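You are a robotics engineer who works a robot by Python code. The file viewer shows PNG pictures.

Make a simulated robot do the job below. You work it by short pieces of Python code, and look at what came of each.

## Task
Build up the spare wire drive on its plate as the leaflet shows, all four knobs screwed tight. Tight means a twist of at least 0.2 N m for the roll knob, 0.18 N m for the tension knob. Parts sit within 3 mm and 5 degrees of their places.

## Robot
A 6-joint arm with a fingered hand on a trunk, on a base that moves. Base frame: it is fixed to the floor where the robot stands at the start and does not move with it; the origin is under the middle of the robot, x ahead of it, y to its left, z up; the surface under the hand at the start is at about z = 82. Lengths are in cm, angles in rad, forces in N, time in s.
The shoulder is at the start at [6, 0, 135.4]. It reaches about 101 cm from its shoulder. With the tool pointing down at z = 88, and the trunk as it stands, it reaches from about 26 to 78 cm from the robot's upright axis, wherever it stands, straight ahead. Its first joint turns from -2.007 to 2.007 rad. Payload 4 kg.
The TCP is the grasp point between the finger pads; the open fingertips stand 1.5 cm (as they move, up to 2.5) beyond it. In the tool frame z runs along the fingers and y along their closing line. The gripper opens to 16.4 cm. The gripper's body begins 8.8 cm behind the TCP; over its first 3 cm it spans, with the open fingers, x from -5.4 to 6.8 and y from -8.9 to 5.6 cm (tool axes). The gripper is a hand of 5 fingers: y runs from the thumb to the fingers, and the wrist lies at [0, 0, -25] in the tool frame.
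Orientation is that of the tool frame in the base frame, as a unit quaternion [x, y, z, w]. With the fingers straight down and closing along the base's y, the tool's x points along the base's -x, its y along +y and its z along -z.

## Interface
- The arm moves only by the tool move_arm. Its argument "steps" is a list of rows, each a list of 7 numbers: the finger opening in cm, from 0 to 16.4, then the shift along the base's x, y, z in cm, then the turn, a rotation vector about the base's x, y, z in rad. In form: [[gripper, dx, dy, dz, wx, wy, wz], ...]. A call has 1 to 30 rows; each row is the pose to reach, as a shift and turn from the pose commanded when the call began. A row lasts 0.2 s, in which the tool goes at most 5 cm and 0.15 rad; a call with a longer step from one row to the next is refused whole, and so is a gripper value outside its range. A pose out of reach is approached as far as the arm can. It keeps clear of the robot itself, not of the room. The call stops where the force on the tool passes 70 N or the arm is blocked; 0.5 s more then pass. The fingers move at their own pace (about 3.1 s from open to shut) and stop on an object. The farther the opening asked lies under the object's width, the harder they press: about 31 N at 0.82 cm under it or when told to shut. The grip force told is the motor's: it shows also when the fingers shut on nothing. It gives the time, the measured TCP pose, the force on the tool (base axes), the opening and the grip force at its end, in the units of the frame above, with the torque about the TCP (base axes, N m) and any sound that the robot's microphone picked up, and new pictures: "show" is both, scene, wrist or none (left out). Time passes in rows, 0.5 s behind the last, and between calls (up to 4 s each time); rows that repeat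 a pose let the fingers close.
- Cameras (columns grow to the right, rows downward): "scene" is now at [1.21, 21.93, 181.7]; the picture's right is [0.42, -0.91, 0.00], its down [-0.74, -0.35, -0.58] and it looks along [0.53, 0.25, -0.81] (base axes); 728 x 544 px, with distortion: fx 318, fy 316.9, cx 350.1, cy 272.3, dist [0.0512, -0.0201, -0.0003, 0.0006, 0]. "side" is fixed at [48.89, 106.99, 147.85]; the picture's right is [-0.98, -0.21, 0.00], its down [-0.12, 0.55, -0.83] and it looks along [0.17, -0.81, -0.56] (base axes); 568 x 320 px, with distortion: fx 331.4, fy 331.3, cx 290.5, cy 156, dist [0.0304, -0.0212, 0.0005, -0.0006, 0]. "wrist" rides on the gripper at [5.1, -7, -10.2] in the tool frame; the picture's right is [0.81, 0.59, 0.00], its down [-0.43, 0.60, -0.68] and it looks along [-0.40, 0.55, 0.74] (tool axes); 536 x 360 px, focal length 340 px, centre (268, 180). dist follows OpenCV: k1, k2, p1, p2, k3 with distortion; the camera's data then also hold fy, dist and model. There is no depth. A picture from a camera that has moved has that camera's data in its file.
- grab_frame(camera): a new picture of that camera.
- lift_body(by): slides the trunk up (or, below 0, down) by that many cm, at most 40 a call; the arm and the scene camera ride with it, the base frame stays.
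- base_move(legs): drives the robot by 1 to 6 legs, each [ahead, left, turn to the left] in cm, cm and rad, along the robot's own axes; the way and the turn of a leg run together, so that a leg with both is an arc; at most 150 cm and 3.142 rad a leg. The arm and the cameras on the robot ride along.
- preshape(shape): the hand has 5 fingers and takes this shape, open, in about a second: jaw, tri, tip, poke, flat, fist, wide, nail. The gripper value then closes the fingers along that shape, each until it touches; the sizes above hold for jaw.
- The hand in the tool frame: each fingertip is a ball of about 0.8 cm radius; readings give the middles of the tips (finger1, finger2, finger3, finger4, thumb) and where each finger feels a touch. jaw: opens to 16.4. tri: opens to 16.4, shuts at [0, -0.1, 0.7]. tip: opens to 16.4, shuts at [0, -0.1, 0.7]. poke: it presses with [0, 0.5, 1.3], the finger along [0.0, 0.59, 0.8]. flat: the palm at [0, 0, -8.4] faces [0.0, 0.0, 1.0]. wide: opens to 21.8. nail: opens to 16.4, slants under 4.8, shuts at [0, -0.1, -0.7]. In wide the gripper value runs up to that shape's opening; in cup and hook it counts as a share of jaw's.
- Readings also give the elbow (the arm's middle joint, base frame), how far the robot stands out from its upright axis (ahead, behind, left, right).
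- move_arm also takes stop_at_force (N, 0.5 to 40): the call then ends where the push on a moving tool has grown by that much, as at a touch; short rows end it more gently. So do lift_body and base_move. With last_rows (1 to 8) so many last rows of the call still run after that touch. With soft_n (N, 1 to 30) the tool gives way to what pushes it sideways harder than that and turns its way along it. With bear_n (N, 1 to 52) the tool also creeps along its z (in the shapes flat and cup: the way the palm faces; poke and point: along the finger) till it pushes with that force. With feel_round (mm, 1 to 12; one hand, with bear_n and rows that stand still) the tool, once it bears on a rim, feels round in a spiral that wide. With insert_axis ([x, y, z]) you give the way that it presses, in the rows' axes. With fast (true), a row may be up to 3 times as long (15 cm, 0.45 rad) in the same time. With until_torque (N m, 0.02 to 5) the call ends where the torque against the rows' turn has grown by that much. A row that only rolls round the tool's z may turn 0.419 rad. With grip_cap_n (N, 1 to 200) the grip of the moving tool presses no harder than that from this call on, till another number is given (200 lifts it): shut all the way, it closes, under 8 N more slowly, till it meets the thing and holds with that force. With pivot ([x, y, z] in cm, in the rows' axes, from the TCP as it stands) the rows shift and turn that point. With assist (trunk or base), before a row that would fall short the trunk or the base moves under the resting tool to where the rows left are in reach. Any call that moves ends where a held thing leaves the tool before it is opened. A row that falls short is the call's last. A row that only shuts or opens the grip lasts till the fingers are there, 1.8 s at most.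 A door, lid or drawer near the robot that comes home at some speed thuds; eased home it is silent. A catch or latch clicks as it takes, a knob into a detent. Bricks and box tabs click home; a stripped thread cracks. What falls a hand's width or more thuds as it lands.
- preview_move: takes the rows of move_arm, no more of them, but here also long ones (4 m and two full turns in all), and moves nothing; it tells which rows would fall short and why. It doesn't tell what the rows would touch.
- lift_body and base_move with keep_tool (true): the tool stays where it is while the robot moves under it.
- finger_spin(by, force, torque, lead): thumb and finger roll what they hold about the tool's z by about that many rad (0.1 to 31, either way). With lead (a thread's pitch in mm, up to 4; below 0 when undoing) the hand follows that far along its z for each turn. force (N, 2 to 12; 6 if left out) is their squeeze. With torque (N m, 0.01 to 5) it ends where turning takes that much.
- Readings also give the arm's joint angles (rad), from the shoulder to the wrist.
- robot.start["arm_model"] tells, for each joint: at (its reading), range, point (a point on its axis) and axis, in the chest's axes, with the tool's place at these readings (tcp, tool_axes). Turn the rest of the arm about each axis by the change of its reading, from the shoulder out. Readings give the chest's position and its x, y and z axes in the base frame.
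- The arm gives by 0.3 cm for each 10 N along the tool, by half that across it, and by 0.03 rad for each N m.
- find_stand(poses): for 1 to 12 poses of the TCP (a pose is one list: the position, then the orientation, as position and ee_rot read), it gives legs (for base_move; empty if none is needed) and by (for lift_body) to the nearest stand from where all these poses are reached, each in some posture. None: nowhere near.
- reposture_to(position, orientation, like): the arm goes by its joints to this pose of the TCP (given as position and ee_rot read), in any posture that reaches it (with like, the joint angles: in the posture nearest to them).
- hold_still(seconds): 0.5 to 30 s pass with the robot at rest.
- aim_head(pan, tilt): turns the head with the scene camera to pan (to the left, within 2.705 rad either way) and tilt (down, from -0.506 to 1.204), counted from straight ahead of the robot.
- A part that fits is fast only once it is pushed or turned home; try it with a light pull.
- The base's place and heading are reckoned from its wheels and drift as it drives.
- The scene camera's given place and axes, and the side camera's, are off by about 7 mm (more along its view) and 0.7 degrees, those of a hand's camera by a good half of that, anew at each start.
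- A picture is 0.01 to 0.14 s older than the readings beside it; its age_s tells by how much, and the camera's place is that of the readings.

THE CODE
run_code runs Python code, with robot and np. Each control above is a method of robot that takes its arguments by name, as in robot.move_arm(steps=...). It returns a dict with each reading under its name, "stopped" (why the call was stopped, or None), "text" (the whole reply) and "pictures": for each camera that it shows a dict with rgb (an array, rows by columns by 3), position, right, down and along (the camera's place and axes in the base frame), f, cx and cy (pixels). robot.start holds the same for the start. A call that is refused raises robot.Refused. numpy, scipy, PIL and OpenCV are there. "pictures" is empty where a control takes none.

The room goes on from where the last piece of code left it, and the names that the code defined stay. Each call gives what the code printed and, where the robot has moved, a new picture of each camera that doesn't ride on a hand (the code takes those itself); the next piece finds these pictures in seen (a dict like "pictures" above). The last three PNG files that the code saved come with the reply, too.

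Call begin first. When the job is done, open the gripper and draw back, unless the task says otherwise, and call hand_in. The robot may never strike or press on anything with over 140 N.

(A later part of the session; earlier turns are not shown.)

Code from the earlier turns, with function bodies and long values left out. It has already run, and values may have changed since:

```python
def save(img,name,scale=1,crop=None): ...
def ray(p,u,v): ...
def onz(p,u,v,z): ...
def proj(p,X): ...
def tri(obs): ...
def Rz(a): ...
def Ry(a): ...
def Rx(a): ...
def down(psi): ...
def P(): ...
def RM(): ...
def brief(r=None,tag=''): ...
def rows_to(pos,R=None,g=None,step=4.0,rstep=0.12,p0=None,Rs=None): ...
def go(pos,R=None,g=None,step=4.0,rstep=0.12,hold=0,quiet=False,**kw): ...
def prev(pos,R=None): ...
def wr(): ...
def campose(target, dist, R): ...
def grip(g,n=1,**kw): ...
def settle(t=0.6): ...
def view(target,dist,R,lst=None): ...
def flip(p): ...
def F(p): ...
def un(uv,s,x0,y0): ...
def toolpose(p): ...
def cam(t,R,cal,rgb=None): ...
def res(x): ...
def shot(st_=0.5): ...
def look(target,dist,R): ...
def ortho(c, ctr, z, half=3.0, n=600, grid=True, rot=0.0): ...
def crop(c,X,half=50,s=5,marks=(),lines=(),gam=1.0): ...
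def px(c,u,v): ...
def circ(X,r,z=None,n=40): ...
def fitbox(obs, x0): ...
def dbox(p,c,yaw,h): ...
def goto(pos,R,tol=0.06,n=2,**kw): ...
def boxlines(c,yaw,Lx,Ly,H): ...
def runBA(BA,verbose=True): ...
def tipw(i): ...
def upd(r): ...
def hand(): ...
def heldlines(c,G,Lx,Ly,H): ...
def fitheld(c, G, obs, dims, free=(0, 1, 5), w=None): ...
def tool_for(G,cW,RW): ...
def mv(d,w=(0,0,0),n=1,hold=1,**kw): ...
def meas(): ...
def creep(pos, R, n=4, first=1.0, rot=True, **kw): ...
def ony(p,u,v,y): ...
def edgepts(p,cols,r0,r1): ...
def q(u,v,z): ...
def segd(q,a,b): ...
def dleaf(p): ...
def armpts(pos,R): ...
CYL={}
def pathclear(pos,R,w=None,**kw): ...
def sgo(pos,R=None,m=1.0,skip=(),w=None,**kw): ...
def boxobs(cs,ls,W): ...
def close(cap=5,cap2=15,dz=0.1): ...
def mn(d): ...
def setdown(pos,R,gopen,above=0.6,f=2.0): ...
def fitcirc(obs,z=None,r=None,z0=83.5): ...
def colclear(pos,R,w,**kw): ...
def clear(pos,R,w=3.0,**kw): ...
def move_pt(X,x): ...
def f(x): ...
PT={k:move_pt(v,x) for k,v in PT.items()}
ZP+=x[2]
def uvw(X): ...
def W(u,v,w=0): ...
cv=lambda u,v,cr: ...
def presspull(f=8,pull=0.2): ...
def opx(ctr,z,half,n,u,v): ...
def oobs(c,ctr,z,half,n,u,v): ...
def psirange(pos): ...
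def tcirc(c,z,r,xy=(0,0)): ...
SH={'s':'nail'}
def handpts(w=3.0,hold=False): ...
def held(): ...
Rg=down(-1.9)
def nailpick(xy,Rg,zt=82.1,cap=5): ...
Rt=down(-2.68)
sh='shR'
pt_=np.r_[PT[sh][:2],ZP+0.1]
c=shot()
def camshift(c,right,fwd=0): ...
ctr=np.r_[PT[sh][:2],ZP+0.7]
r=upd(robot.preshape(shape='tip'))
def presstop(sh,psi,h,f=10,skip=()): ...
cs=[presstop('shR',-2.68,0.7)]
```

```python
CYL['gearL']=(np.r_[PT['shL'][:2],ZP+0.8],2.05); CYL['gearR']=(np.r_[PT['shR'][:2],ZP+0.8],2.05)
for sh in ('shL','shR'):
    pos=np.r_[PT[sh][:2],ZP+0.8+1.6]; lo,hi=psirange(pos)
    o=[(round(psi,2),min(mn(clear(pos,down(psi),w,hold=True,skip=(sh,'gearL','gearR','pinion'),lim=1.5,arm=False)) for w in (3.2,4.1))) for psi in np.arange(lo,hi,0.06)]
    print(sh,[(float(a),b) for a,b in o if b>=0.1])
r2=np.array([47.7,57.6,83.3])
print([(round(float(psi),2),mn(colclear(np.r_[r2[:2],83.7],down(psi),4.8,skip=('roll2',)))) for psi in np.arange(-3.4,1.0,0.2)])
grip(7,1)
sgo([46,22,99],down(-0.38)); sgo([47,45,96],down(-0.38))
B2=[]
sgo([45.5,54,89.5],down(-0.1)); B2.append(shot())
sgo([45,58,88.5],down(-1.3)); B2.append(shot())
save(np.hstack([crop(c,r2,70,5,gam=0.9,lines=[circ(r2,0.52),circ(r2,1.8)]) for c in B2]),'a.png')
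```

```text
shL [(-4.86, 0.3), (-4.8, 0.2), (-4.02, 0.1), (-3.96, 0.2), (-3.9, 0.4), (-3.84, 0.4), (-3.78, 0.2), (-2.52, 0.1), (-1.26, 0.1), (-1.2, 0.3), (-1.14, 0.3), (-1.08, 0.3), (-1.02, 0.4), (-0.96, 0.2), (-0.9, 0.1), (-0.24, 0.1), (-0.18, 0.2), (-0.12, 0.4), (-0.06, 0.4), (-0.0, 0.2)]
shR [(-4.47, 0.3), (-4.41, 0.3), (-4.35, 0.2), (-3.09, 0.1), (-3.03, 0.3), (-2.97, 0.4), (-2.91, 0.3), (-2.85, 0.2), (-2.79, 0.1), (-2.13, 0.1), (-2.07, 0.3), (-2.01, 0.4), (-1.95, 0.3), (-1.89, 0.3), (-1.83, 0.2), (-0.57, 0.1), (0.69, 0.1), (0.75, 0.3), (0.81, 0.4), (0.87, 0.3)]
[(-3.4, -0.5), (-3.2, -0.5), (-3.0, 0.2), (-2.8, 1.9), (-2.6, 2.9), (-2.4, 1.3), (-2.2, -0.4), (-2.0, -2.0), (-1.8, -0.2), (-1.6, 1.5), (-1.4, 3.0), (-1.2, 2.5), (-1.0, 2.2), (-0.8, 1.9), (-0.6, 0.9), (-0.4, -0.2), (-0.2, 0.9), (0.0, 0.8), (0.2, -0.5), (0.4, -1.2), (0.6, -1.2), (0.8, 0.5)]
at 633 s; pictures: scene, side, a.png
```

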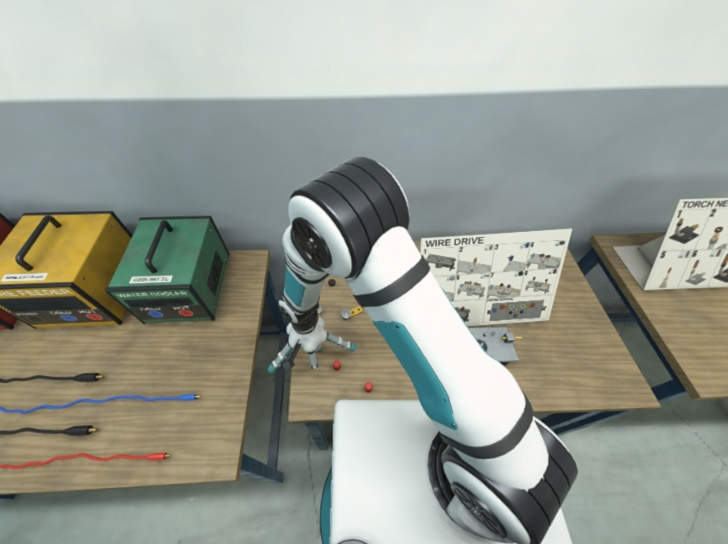

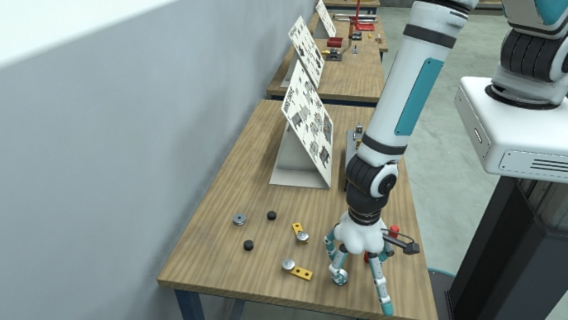

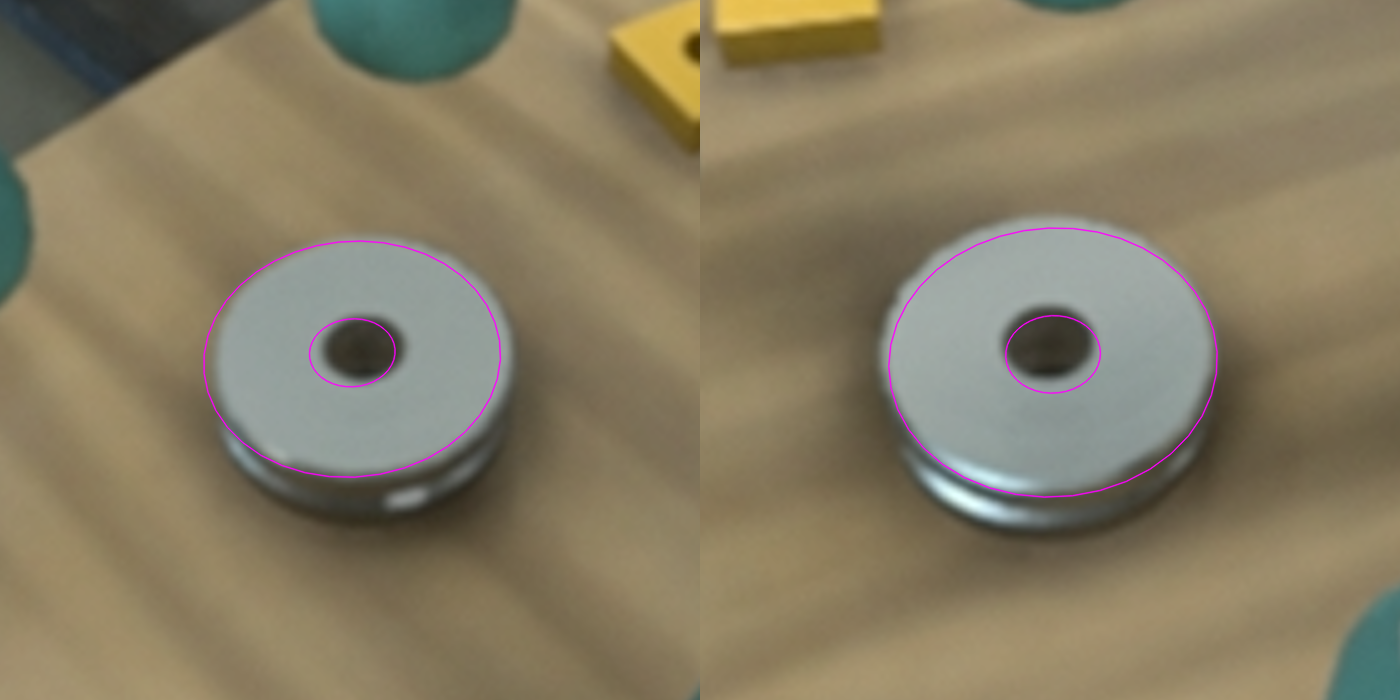

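```python
X,e=tri([px(B2[0],363,348),px(B2[1],1049-700,342)]); print(X,e)
r2=(onz(*px(B2[0],363,348),83.3)+onz(*px(B2[1],1049-700,342),83.3))/2; print(r2)
def tippick(xy,Rg,gopen,lift0=0.06,zt=83.6,cap2=10):
    pg=np.r_[xy[:2],zt]
    grip(gopen,1)
    go(pg+[0,0,2.8],Rg,step=0.6,quiet=True)
    creep(pg+[0,0,0.45],Rg,n=4,stop_at_force=3)
    r=mv((0,0,-0.9),n=11,hold=0,stop_at_force=2); brief(); hand()
    assert r['stopped'] and abs(P()[2]-zt)<0.3
    mv((0,0,lift0),hold=0); cs=[shot()]
    close(5,cap2,0.0); cs.append(shot())
    r=mv((0,0,1.6),n=4,hold=3); brief(); hand(); cs.append(shot())
    return cs
Rg=down(-1.35)
cs=tippick(r2,Rg,4.8)
save(np.hstack([crop(c,c['tcp']-[0,0,0.5],90,3,gam=0.9,lines=[tcirc(c,0.35,0.52),tcirc(c,0.35,1.85)]) for c in cs]),'a.png')
```

```text
[47.864 57.577 83.269] [0.011, 0.011]
[47.847 57.568 83.3  ]
creep end err [-0.005  0.048  0.057] rot mrad [ 0.882 -2.2    0.495] F [-0.4, 0.1, 0.2]
   >> stopped in row 8: the force on the tool changed by as much as was asked; the commanded pose now lies on the row's line, as far along as the tool got
 t 641.1 pos [47.8, 57.44, 83.55] ypr [-1.35   0.001  0.004] F [0.6, -0.1, -0.2] T [0.02, 0.0, 0.02] w 4.73 gf 0.0 stop stopped in row 8: the force on the tool changed by as much as was asked; the commanded pose now lies on the row's line, as far along as the tool got
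   tips [[11.22, -3.51, -0.89], [1.85, 2.62, 0.7], [-1.97, 2.56, 0.58], [-11.27, -3.66, -1.1], [0.02, -3.13, 0.69]] touch [None, [1.79, 2.58, 1.59], None, None, None] w 4.73 gf 0.0 meanF None
 t 644.7 pos [47.77, 57.62, 83.7] ypr [-1.35   0.001  0.002] F [0.8, 1.2, 1.0] T [-0.02, 0.0, -0.01] w 3.27 gf 5.0 stop None
   tips [[9.5, -3.1, 0.2], [1.47, 1.9, 0.73], [-1.34, 1.9, 0.73], [-9.34, -3.06, 0.26], [0.02, -2.41, 0.66]] touch [None, [1.08, 1.43, 0.66], [-1.05, 1.52, 0.72], None, [0.08, -1.79, 0.63]] w 3.27 gf 5.0 meanF [0.11, 0.1, 0.17]
 t 645.8 pos [47.77, 57.62, 83.7] ypr [-1.35   0.001  0.002] F [0.1, 0.6, -0.7] T [0.02, -0.01, 0.0] w 3.23 gf 9.6 stop None
   tips [[8.9, -2.83, 0.49], [1.4, 1.95, 0.58], [-1.41, 1.93, 0.59], [-8.86, -2.92, 0.53], [0.02, -2.41, 0.66]] touch [None, [1.12, 1.54, 0.56], [-1.08, 1.46, 0.75], None, [0.08, -1.78, 0.64]] w 3.23 gf 9.6 meanF [0.19, 0.19, 0.04]
 t 647.8 pos [47.66, 57.43, 85.18] ypr [-1.35   0.001  0.002] F [0.5, -0.4, -0.6] T [0.03, -0.04, -0.06] w 3.23 gf 11.0 stop None
   tips [[8.9, -2.83, 0.49], [1.4, 1.95, 0.58], [-1.41, 1.93, 0.59], [-8.86, -2.92, 0.53], [0.02, -2.41, 0.66]] touch [None, [1.18, 1.58, 0.64], [-1.05, 1.45, 0.72], None, [0.12, -1.8, 0.6]] w 3.23 gf 11.0 meanF [0.05, 0.0, -0.54]
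at 648 s; pictures: scene, side, a.png
```

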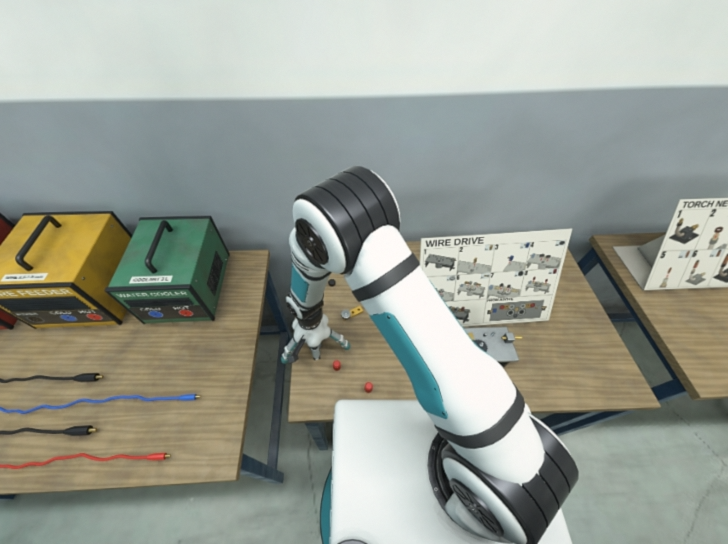

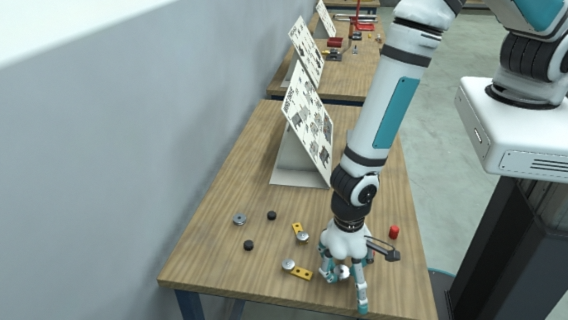

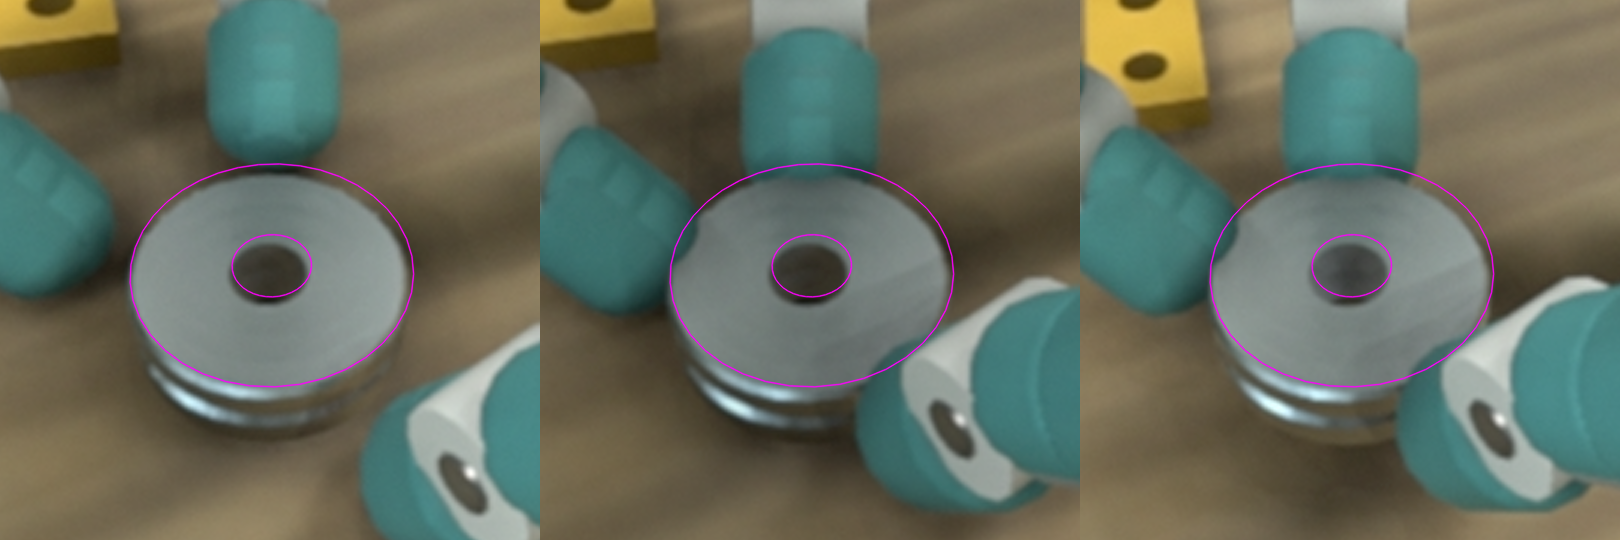

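```python
del CYL['roll2']
Rt=down(-0.1); sh='shL'
go(P()+[0,0,6],None,step=1.0,quiet=True); held()
sgo([47,40,98],Rt,w=3.3,step=1.5,rstep=0.08); held()
pt_=np.r_[PT[sh][:2],ZP+1.65]
sgo(pt_+[0,0,6.2],Rt,w=3.3,step=1.5); held(); hand()
cs=[shot()]
creep(pt_+[0,0,3.7],Rt,n=4); cs.append(shot())
r=creep(pt_+[0,0,2.15],Rt,n=3,first=0.35,stop_at_force=2); hand(); c=shot()
save(np.hstack([crop(c,c['tcp']-[0,0,2],100,3.8,gam=0.8,lines=[tcirc(c,0.47,0.52),tcirc(c,0.47,1.85)],marks=list(PT.values())) for c in cs]),'b.png')
save(crop(c,c['tcp']-[0,0,0.6],50,8,gam=0.7,lines=[tcirc(c,0.47,0.52),circ(PT[sh],0.3)]),'a.png')
```

```text
tips [[8.9, -2.83, 0.49], [1.39, 1.88, 0.57], [-1.32, 1.91, 0.7], [-8.86, -2.92, 0.53], [0.02, -2.41, 0.66]] touch [None, [1.09, 1.35, 0.59], [-1.0, 1.37, 0.71], None, [0.18, -1.78, 0.7]] w 3.26 gf 9.7 meanF None
creep end err [ 0.002 -0.016 -0.096] rot mrad [1.702 2.913 0.623] F [-0.1, -0.4, -0.4]
creep end err [-0.044 -0.075 -0.016] rot mrad [0.427 1.601 1.523] F [0.2, -0.3, -0.7]
   tips [[8.9, -2.83, 0.49], [1.48, 1.91, 0.6], [-1.34, 1.93, 0.66], [-8.86, -2.92, 0.53], [0.02, -2.41, 0.66]] touch [None, [1.14, 1.46, 0.59], [-0.97, 1.54, 0.72], None, [0.11, -1.86, 0.6]] w 3.2 gf 10.0 meanF None
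at 664 s; pictures: scene, side, b.png, a.png
```

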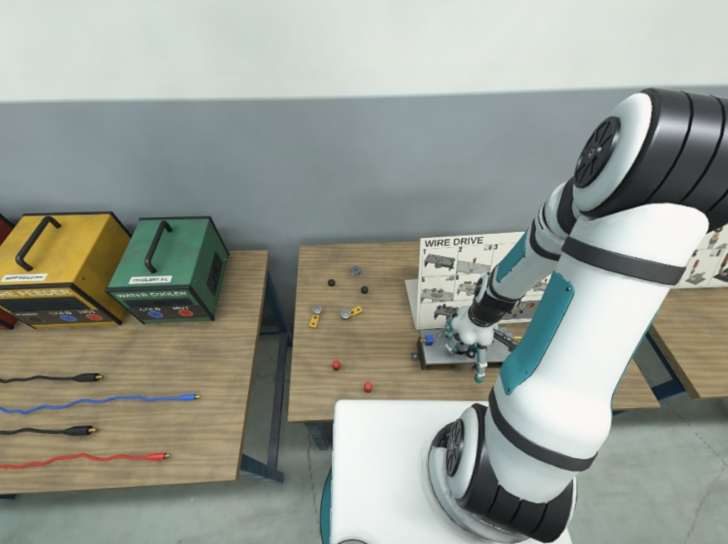

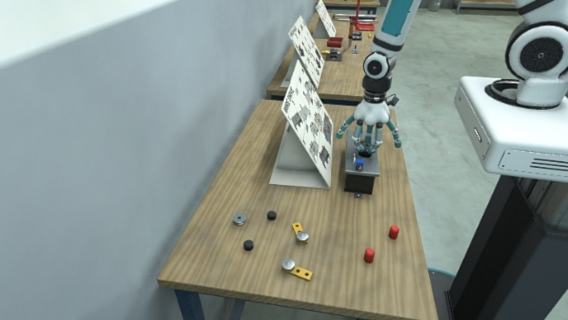

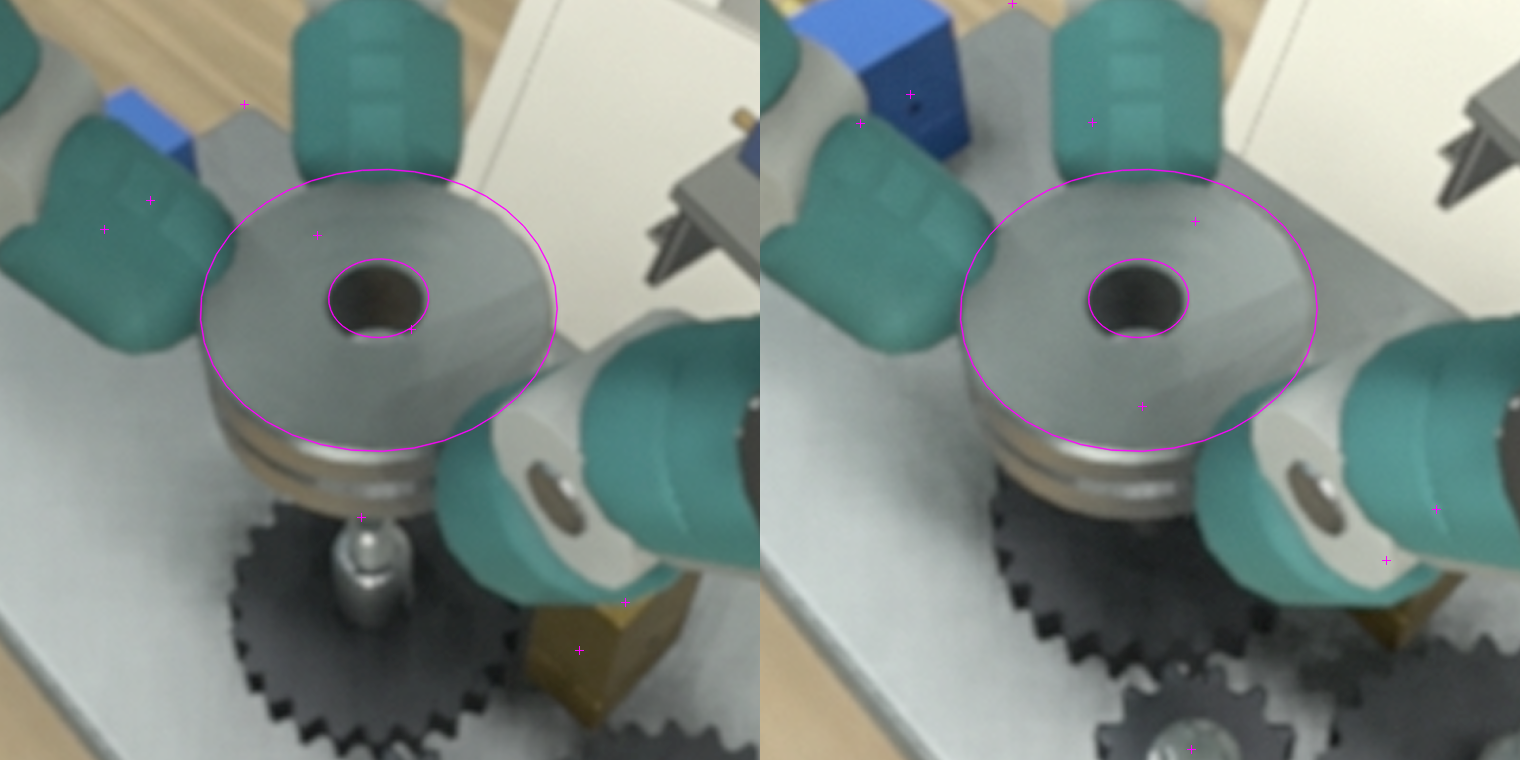

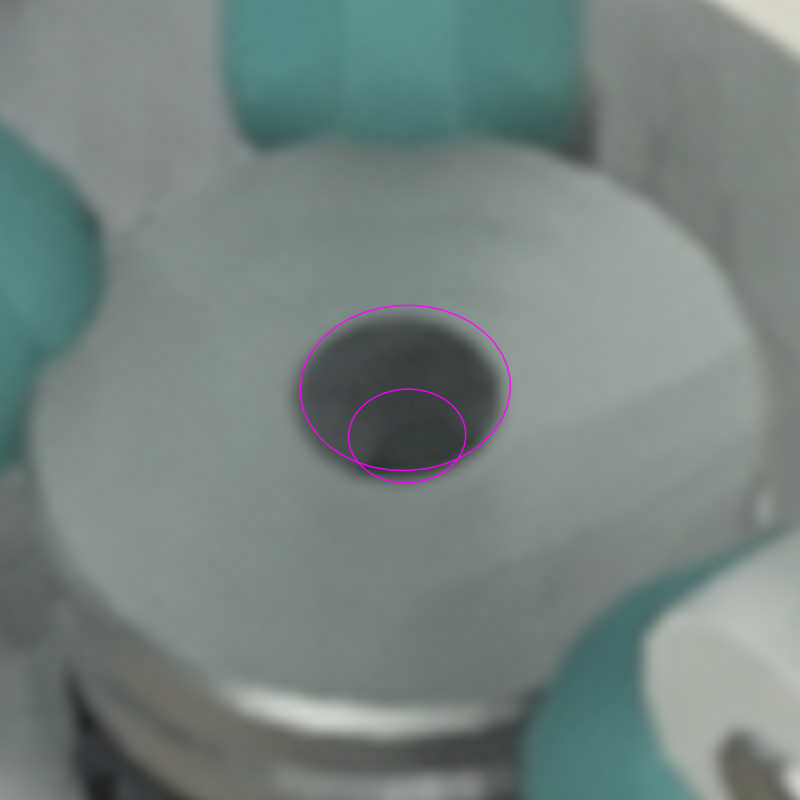

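```python
mv(camshift(c,0.075,0),hold=0)
r=mv((0,0,-1.6),n=20,hold=0,stop_at_force=2.5); brief(); hand(); print(P()-pt_); c=shot()
save(crop(c,c['tcp']-[0,0,0.6],100,4,gam=0.7,lines=[tcirc(c,0.47,0.52),circ(PT[sh],0.3)]),'a.png')
```

```text
>> stopped in row 19: the force on the tool changed by as much as was asked; the commanded pose now lies on the row's line, as far along as the tool got
 t 669.2 pos [44.15, 17.05, 92.93] ypr [-0.098  0.002 -0.   ] F [-0.6, -0.1, 0.5] T [0.03, 0.02, 0.01] w 3.2 gf 9.8 stop stopped in row 19: the force on the tool changed by as much as was asked; the commanded pose now lies on the row's line, as far along as the tool got
   tips [[8.9, -2.83, 0.49], [1.48, 1.91, 0.6], [-1.34, 1.93, 0.66], [-8.86, -2.92, 0.53], [0.02, -2.41, 0.66]] touch [None, [1.04, 1.51, 0.57], [-1.06, 1.37, 0.7], None, [0.17, -1.8, 0.65]] w 3.2 gf 9.8 meanF None
[-0.028 -0.019  0.787]
at 670 s; pictures: scene, side, a.png
```

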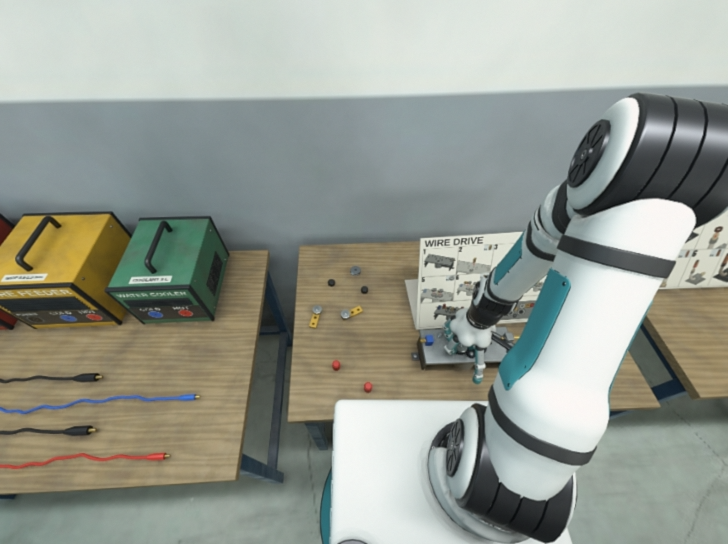

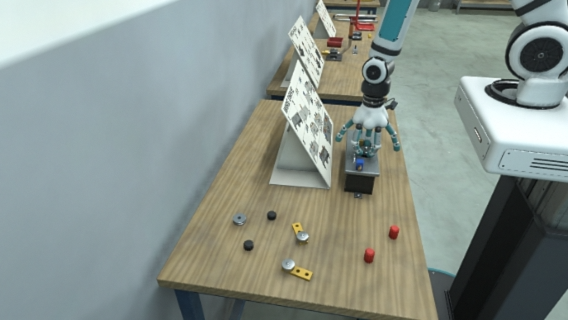

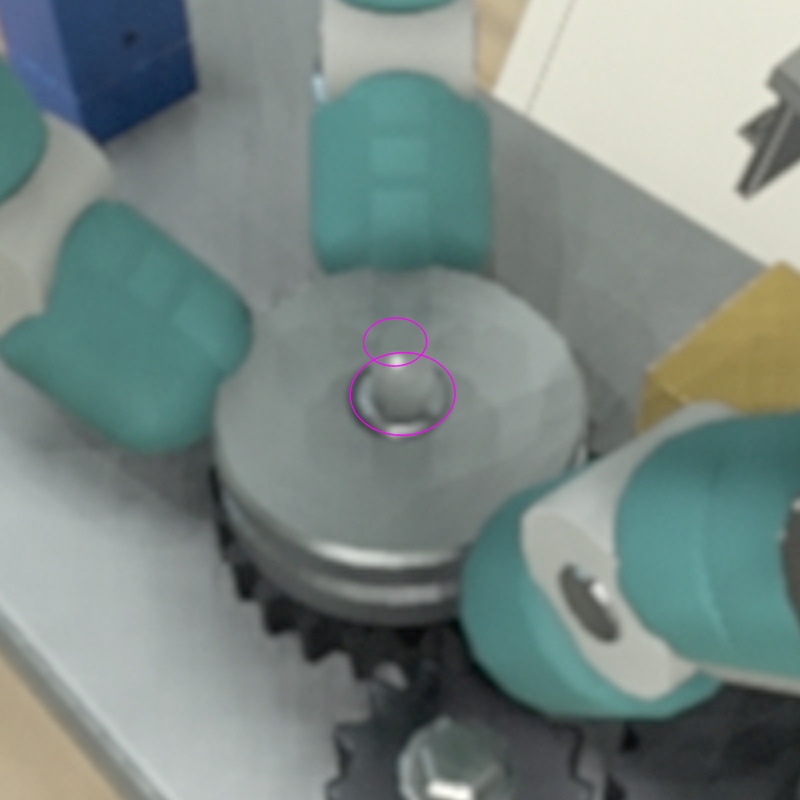

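```python
r=mv((0,0,0),n=1,hold=7,bear_n=7); brief(); print(P()-pt_); hand()
mv((0,0,0.03*r['force'][2]),hold=0)
r=grip(4.0,2); brief(); hand()
mv((0,0,4.5),n=9,hold=0,stop_at_force=5)
CYL['rollL']=(np.r_[PT['shL'][:2],ZP+2.0],1.85)
grip(7,1)
r1=np.array([76.35,44.8,83.25])
print([(round(float(psi),2),mn(colclear(np.r_[r1[:2],83.7],down(psi),4.8,skip=('roll1',)))) for psi in np.arange(-3.4,1.0,0.2)])
sgo([47,30,99],down(-0.3)); sgo([53,45,96],down(-0.6)); 
B2=[]
sgo([72,43,89],down(-0.6)); B2.append(shot())
sgo([74.5,46,88.5],down(-1.7)); B2.append(shot())
save(np.hstack([crop(c,r1,70,5,gam=0.9,lines=[circ(r1,0.52),circ(r1,1.8)]) for c in B2]),'a.png')
```

```text
t 671.5 pos [44.3, 17.03, 92.86] ypr [-0.098  0.002 -0.   ] F [0.5, -0.3, 5.0] T [0.03, 0.0, 0.02] w 3.28 gf 9.7 stop None
[ 0.122 -0.039  0.717]
   tips [[8.9, -2.83, 0.49], [1.48, 1.91, 0.6], [-1.34, 1.93, 0.66], [-8.86, -2.92, 0.53], [0.02, -2.41, 0.66]] touch [None, [1.04, 1.41, 0.59], [-1.1, 1.36, 0.72], None, [0.06, -1.79, 0.49]] w 3.28 gf 9.7 meanF [1.0, -0.09, 4.89]
 t 673.4 pos [44.02, 17.06, 92.71] ypr [-0.096  0.002 -0.   ] F [3.4, 1.6, 0.8] T [0.0, -0.02, 0.05] w 3.99 gf 0.1 stop None
   tips [[8.9, -2.83, 0.49], [1.61, 2.15, 0.6], [-1.56, 2.26, 0.68], [-8.86, -2.92, 0.53], [0.05, -2.63, 0.48]] touch [None, None, None, None, [0.52, -2.82, 1.46]] w 3.99 gf 0.1 meanF [1.52, 0.3, 1.09]
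[(-3.4, 1.4), (-3.2, 1.7), (-3.0, 2.3), (-2.8, 0.6), (-2.6, -1.1), (-2.4, -1.0), (-2.2, 0.7), (-2.0, 2.4), (-1.8, 2.7), (-1.6, 0.9), (-1.4, -0.8), (-1.2, -0.6), (-1.0, 1.1), (-0.8, 2.9), (-0.6, 3.3), (-0.4, 1.6), (-0.2, -0.2), (0.0, -1.5), (0.2, -0.3), (0.4, 1.4), (0.6, 1.7), (0.8, 2.5)]
at 686 s; pictures: scene, side, a.png
```

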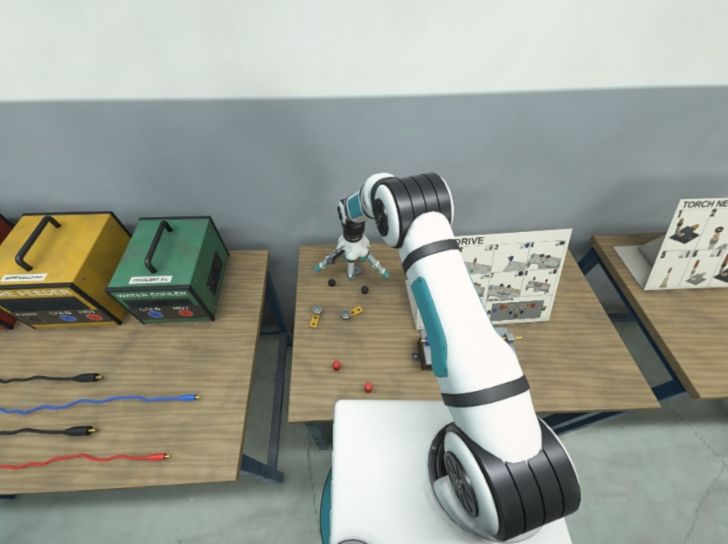

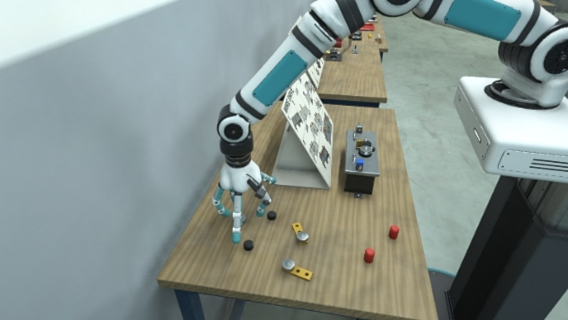

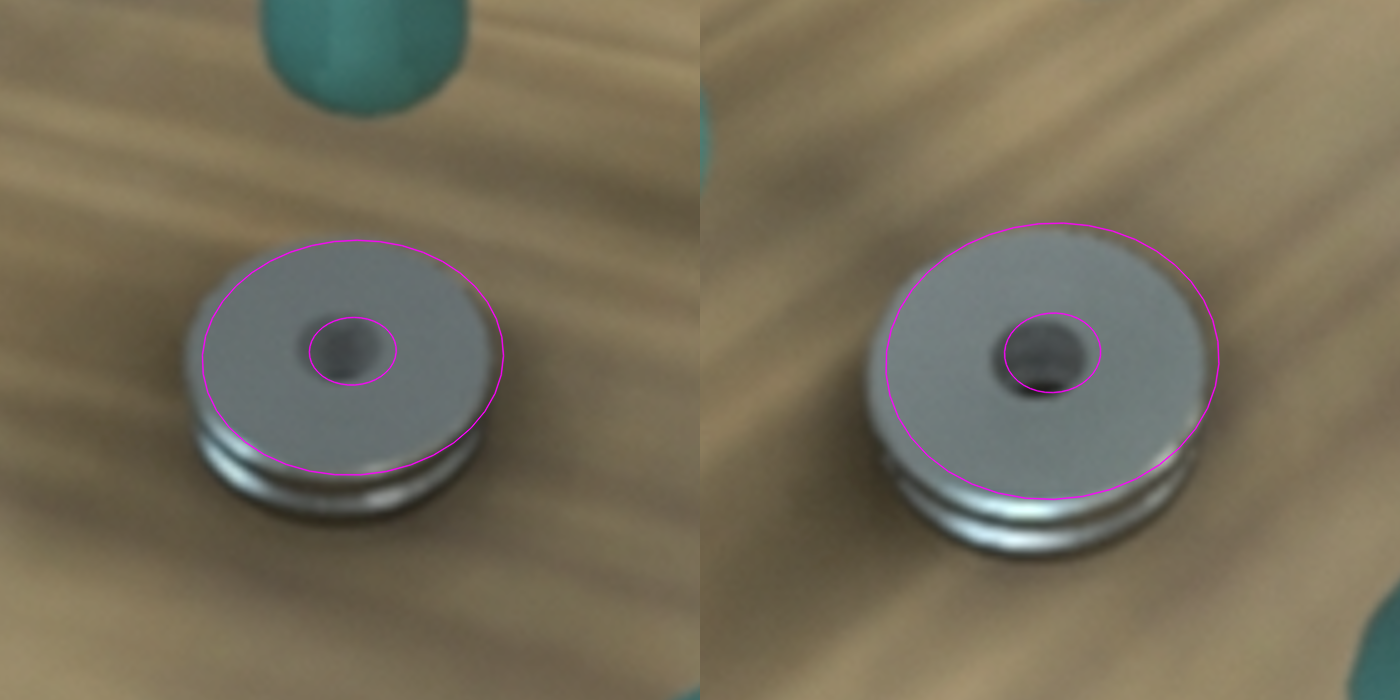

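```python
r1=(onz(*px(B2[0],338,349),83.25)+onz(*px(B2[1],1039-700,358),83.25))/2; print(r1)
Rg=down(-1.88)
cs=tippick(r1,Rg,4.8)
save(np.hstack([crop(c,c['tcp']-[0,0,0.5],90,3,gam=0.9,lines=[tcirc(c,0.47,0.52),tcirc(c,0.47,1.85)]) for c in cs]),'c.png')
held(); del CYL['roll1']
sh='shR'; pos=np.r_[PT[sh][:2],ZP+0.8+1.6]
for psi in (-3.03,-2.97,-2.9,-2.07,-2.0,-1.93): print(psi,clear(pos,down(psi),4.1,hold=True,skip=(sh,'gearL','gearR','pinion'),lim=1.3))
Rt=down(-2.96)
go(P()+[0,0,5],None,step=1.0,quiet=True); held()
sgo([52,45,91],down(-2.3),w=3.3,step=1.8,rstep=0.08); held()
sgo([47,38,98.5],Rt,w=3.3,step=1.5,rstep=0.08); held()
pt_=np.r_[PT[sh][:2],ZP+1.65]
sgo(pt_+[0,0,6.2],Rt,w=3.3,step=1.5); held(); hand()
cs=[shot()]
creep(pt_+[0,0,3.7],Rt,n=4); cs.append(shot())
r=creep(pt_+[0,0,2.15],Rt,n=3,first=0.35,stop_at_force=2); hand(); c=shot()
save(np.hstack([crop(c,c['tcp']-[0,0,2],100,3.8,gam=0.8,lines=[tcirc(c,0.47,0.52),tcirc(c,0.47,1.85)],marks=list(PT.values())) for c in cs]),'b.png')
save(crop(c,c['tcp']-[0,0,0.6],50,8,gam=0.7,lines=[tcirc(c,0.47,0.52),circ(PT[sh],0.3)]),'a.png')
```

```text
[76.349 44.964 83.25 ]
creep end err [ 0.058 -0.076 -0.013] rot mrad [ 2.454  1.718 -1.617] F [-0.5, 0.5, 0.1]
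   >> stopped in row 8: the force on the tool changed by as much as was asked; the commanded pose now lies on the row's line, as far along as the tool got
 t 693.6 pos [76.43, 44.95, 83.61] ypr [-1.882  0.003 -0.   ] F [-0.2, 0.1, 0.9] T [-0.01, -0.01, -0.01] w 4.68 gf 0.0 stop stopped in row 8: the force on the tool changed by as much as was asked; the commanded pose now lies on the row's line, as far along as the tool got
   tips [[11.24, -3.73, -1.13], [1.83, 2.71, 0.68], [-1.79, 2.64, 0.7], [-11.11, -3.54, -1.06], [-0.02, -3.06, 0.69]] touch [None, None, [-1.85, 2.47, 1.57], None, None] w 4.68 gf 0.0 meanF None
 t 697.1 pos [76.26, 44.85, 83.7] ypr [-1.882  0.002 -0.003] F [0.2, -0.7, 0.6] T [-0.06, -0.02, 0.0] w 3.23 gf 5.0 stop None
   tips [[9.77, -3.32, 0.12], [1.53, 1.92, 0.71], [-1.49, 1.99, 0.7], [-9.48, -3.07, 0.18], [-0.04, -2.39, 0.72]] touch [None, [0.96, 1.5, 0.68], [-0.99, 1.64, 0.63], None, [0.13, -1.76, 0.74]] w 3.23 gf 5.0 meanF [-0.08, -0.06, 0.05]
 t 698.2 pos [76.26, 44.84, 83.69] ypr [-1.882  0.002 -0.003] F [-1.0, -0.4, -0.2] T [0.0, 0.04, -0.01] w 3.23 gf 9.9 stop None
   tips [[9.15, -2.93, 0.41], [1.45, 1.9, 0.72], [-1.49, 1.99, 0.7], [-8.91, -2.87, 0.56], [-0.06, -2.36, 0.59]] touch [None, [1.05, 1.54, 0.62], [-1.07, 1.59, 0.6], None, [0.06, -1.78, 0.55]] w 3.23 gf 9.9 meanF [0.08, 0.04, 0.07]
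 t 700.2 pos [76.3, 44.9, 85.18] ypr [-1.882  0.002 -0.003] F [-0.8, 0.0, -0.8] T [0.02, 0.01, 0.02] w 3.22 gf 10.4 stop None
   tips [[8.88, -2.91, 0.51], [1.4, 2.02, 0.71], [-1.49, 1.99, 0.7], [-8.91, -2.87, 0.56], [-0.06, -2.36, 0.59]] touch [None, [0.93, 1.63, 0.74], [-0.94, 1.58, 0.67], None, [0.22, -1.69, 0.56]] w 3.22 gf 10.4 meanF [0.41, 0.16, -0.74]
-3.03 {'rollL': -0.3, 'guide': 0.3, 'shL': 0.5, 'pvR': 0.6, 'pin': 0.6, 'plate': 1.0}
-2.97 {'rollL': -0.2, 'pin': 0.5, 'guide': 0.5, 'pvR': 0.5, 'shL': 0.6, 'plate': 1.0}
-2.9 {'rollL': -0.2, 'pin': 0.3, 'pvR': 0.4, 'shL': 0.7, 'guide': 0.7, 'plate': 1.0}
-2.07 {'pin': 0.3, 'blue': 0.5, 'stL': 0.6, 'pvL': 0.6, 'guide': 1.0, 'plate': 1.0, 'pvR': 1.2}
-2.0 {'blue': 0.4, 'pin': 0.4, 'guide': 0.8, 'plate': 1.0, 'stL': 1.1, 'pvR': 1.1, 'rollL': 1.2, 'pvL': 1.2}
-1.93 {'blue': 0.3, 'guide': 0.5, 'pin': 0.6, 'pvR': 0.9, 'plate': 1.0, 'rollL': 1.0}
   tips [[8.92, -2.89, 0.52], [1.37, 2.03, 0.59], [-1.48, 1.91, 0.57], [-8.91, -2.87, 0.56], [-0.06, -2.36, 0.59]] touch [None, [1.01, 1.63, 0.59], [-0.91, 1.58, 0.57], None, [0.09, -1.75, 0.65]] w 3.26 gf 9.6 meanF None
creep end err [-0.011 -0.026 -0.076] rot mrad [ 0.599 -0.146  1.889] F [0.2, -0.6, -0.8]
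creep end err [ 0.095 -0.083 -0.039] rot mrad [-0.138 -0.664  1.269] F [-0.1, 0.4, -1.3]
   tips [[8.92, -2.89, 0.52], [1.48, 1.92, 0.62], [-1.39, 2.04, 0.72], [-8.91, -2.87, 0.56], [-0.06, -2.36, 0.59]] touch [None, [1.06, 1.58, 0.63], [-0.98, 1.59, 0.59], None, [0.11, -1.7, 0.55]] w 3.25 gf 10.4 meanF None
at 719 s; pictures: scene, side, c.png, b.png, a.png
```

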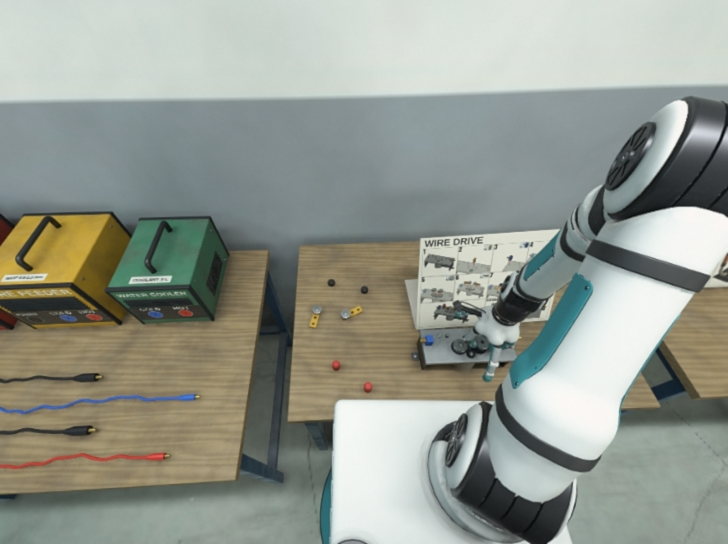

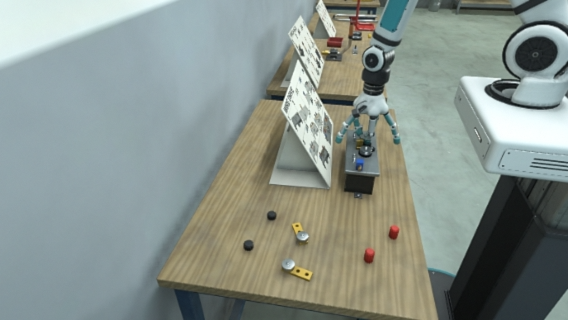

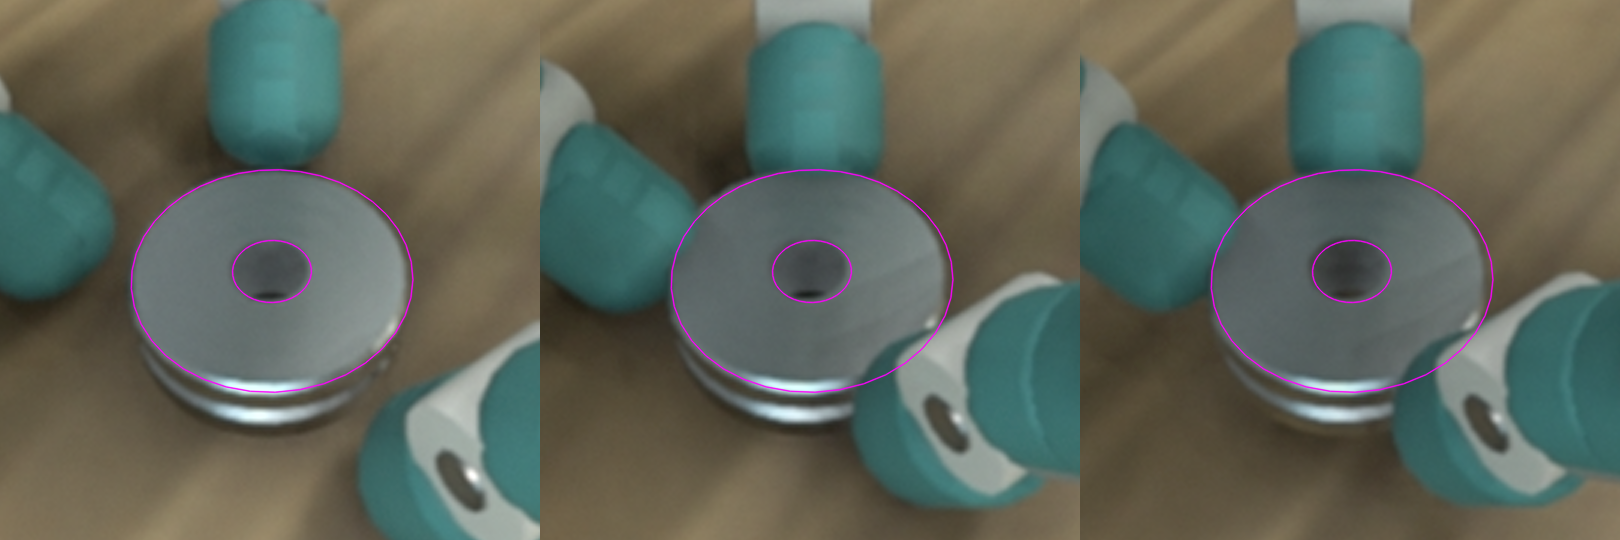

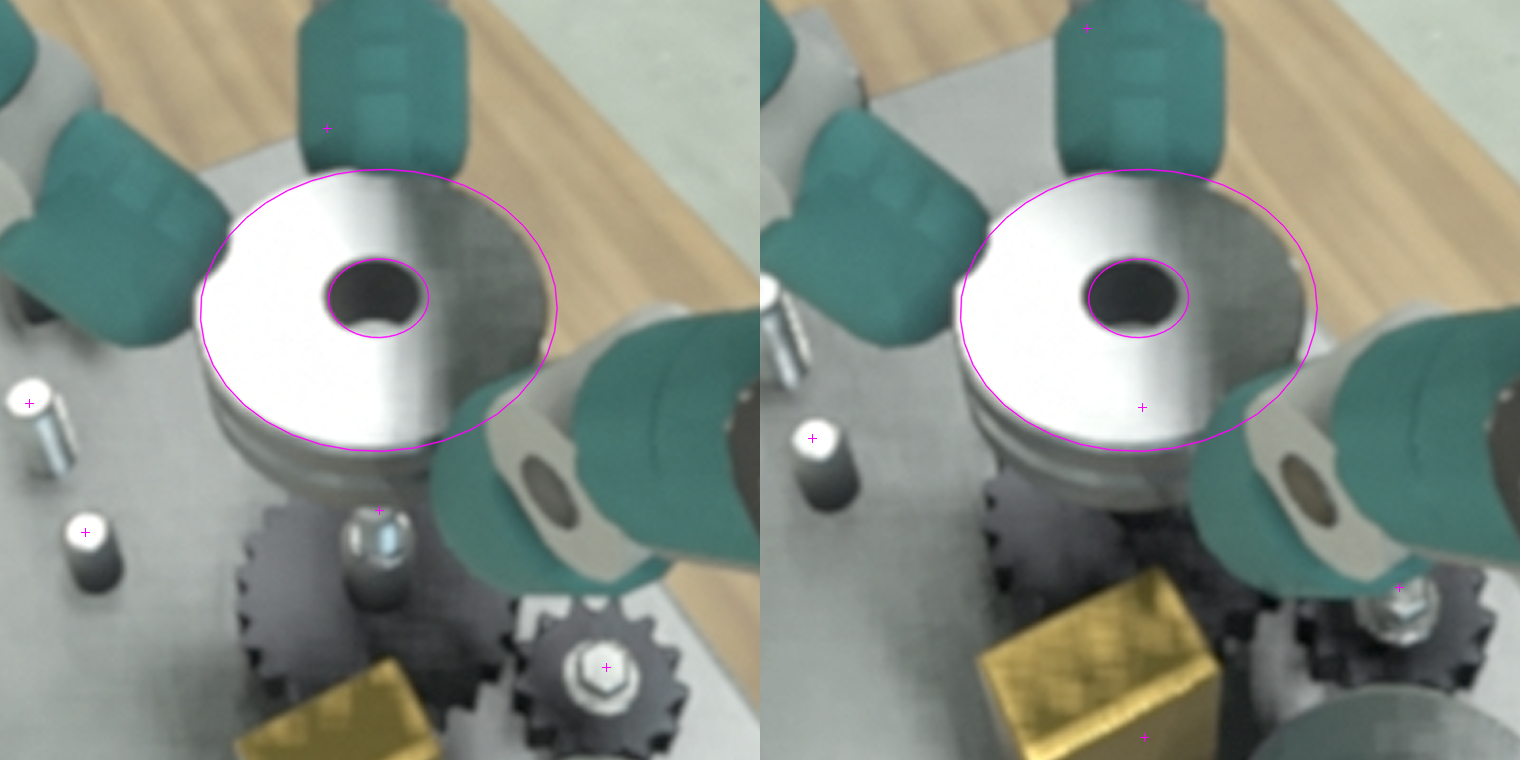

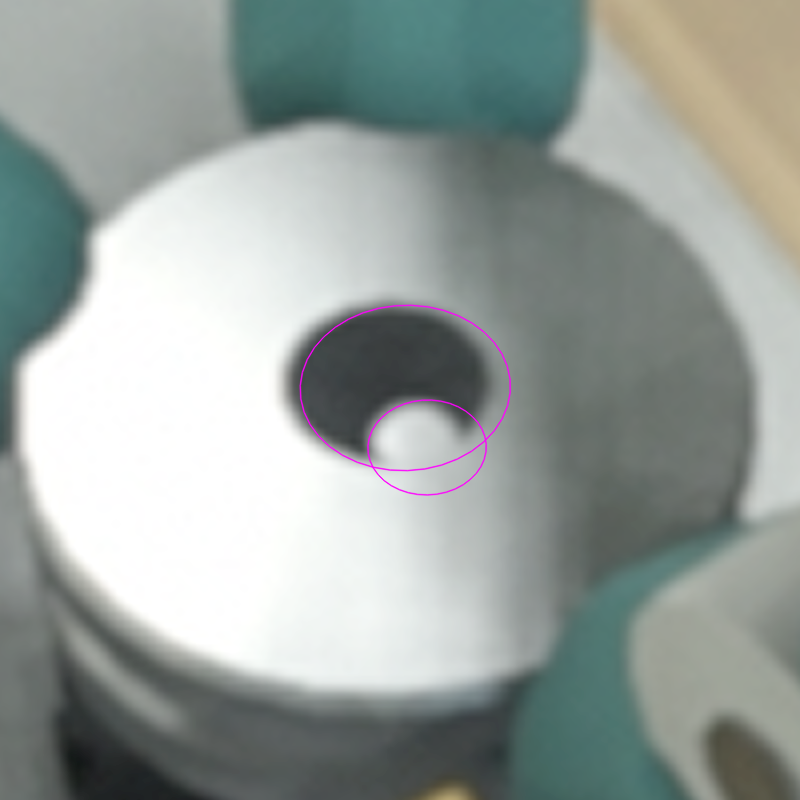

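```python
mv(camshift(c,0.15,0.04)+[0,0,0.15],hold=0)
print(pathclear(P(),down(-2.03),3.3,hold=True,skip=(sh,'gearL','gearR','pinion'),lim=1.5))
r=mv((0,0,0),(0,0,0.93),n=12,hold=0,stop_at_force=3); brief()
mv((0,0,-0.15),hold=1)
c=shot(); hand(); print(c['tcp']-pt_)
save(crop(c,c['tcp']-[0,0,0.6],50,8,gam=0.7,lines=[tcirc(c,0.47,0.52),circ(PT[sh],0.3)]),'a.png')
```

```text
{'guide': 0.9, 'rollL': 1.1, 'pin': 1.4, 'pvL': 1.3, 'stL': 1.1}
 t 722.4 pos [44.28, 11.62, 94.52] ypr [-2.034 -0.001 -0.003] F [-0.7, -0.6, -0.9] T [0.02, 0.02, 0.02] w 3.29 gf 10.3 stop None
   tips [[8.92, -2.89, 0.52], [1.48, 1.92, 0.62], [-1.47, 1.79, 0.67], [-8.91, -2.87, 0.56], [-0.06, -2.36, 0.59]] touch [None, [1.19, 1.6, 0.56], [-0.97, 1.59, 0.58], None, [0.13, -1.64, 0.56]] w 3.29 gf 10.0 meanF [-0.11, -0.06, -0.75]
[-0.256 -0.067  2.057]
at 723 s; pictures: scene, side, a.png
```

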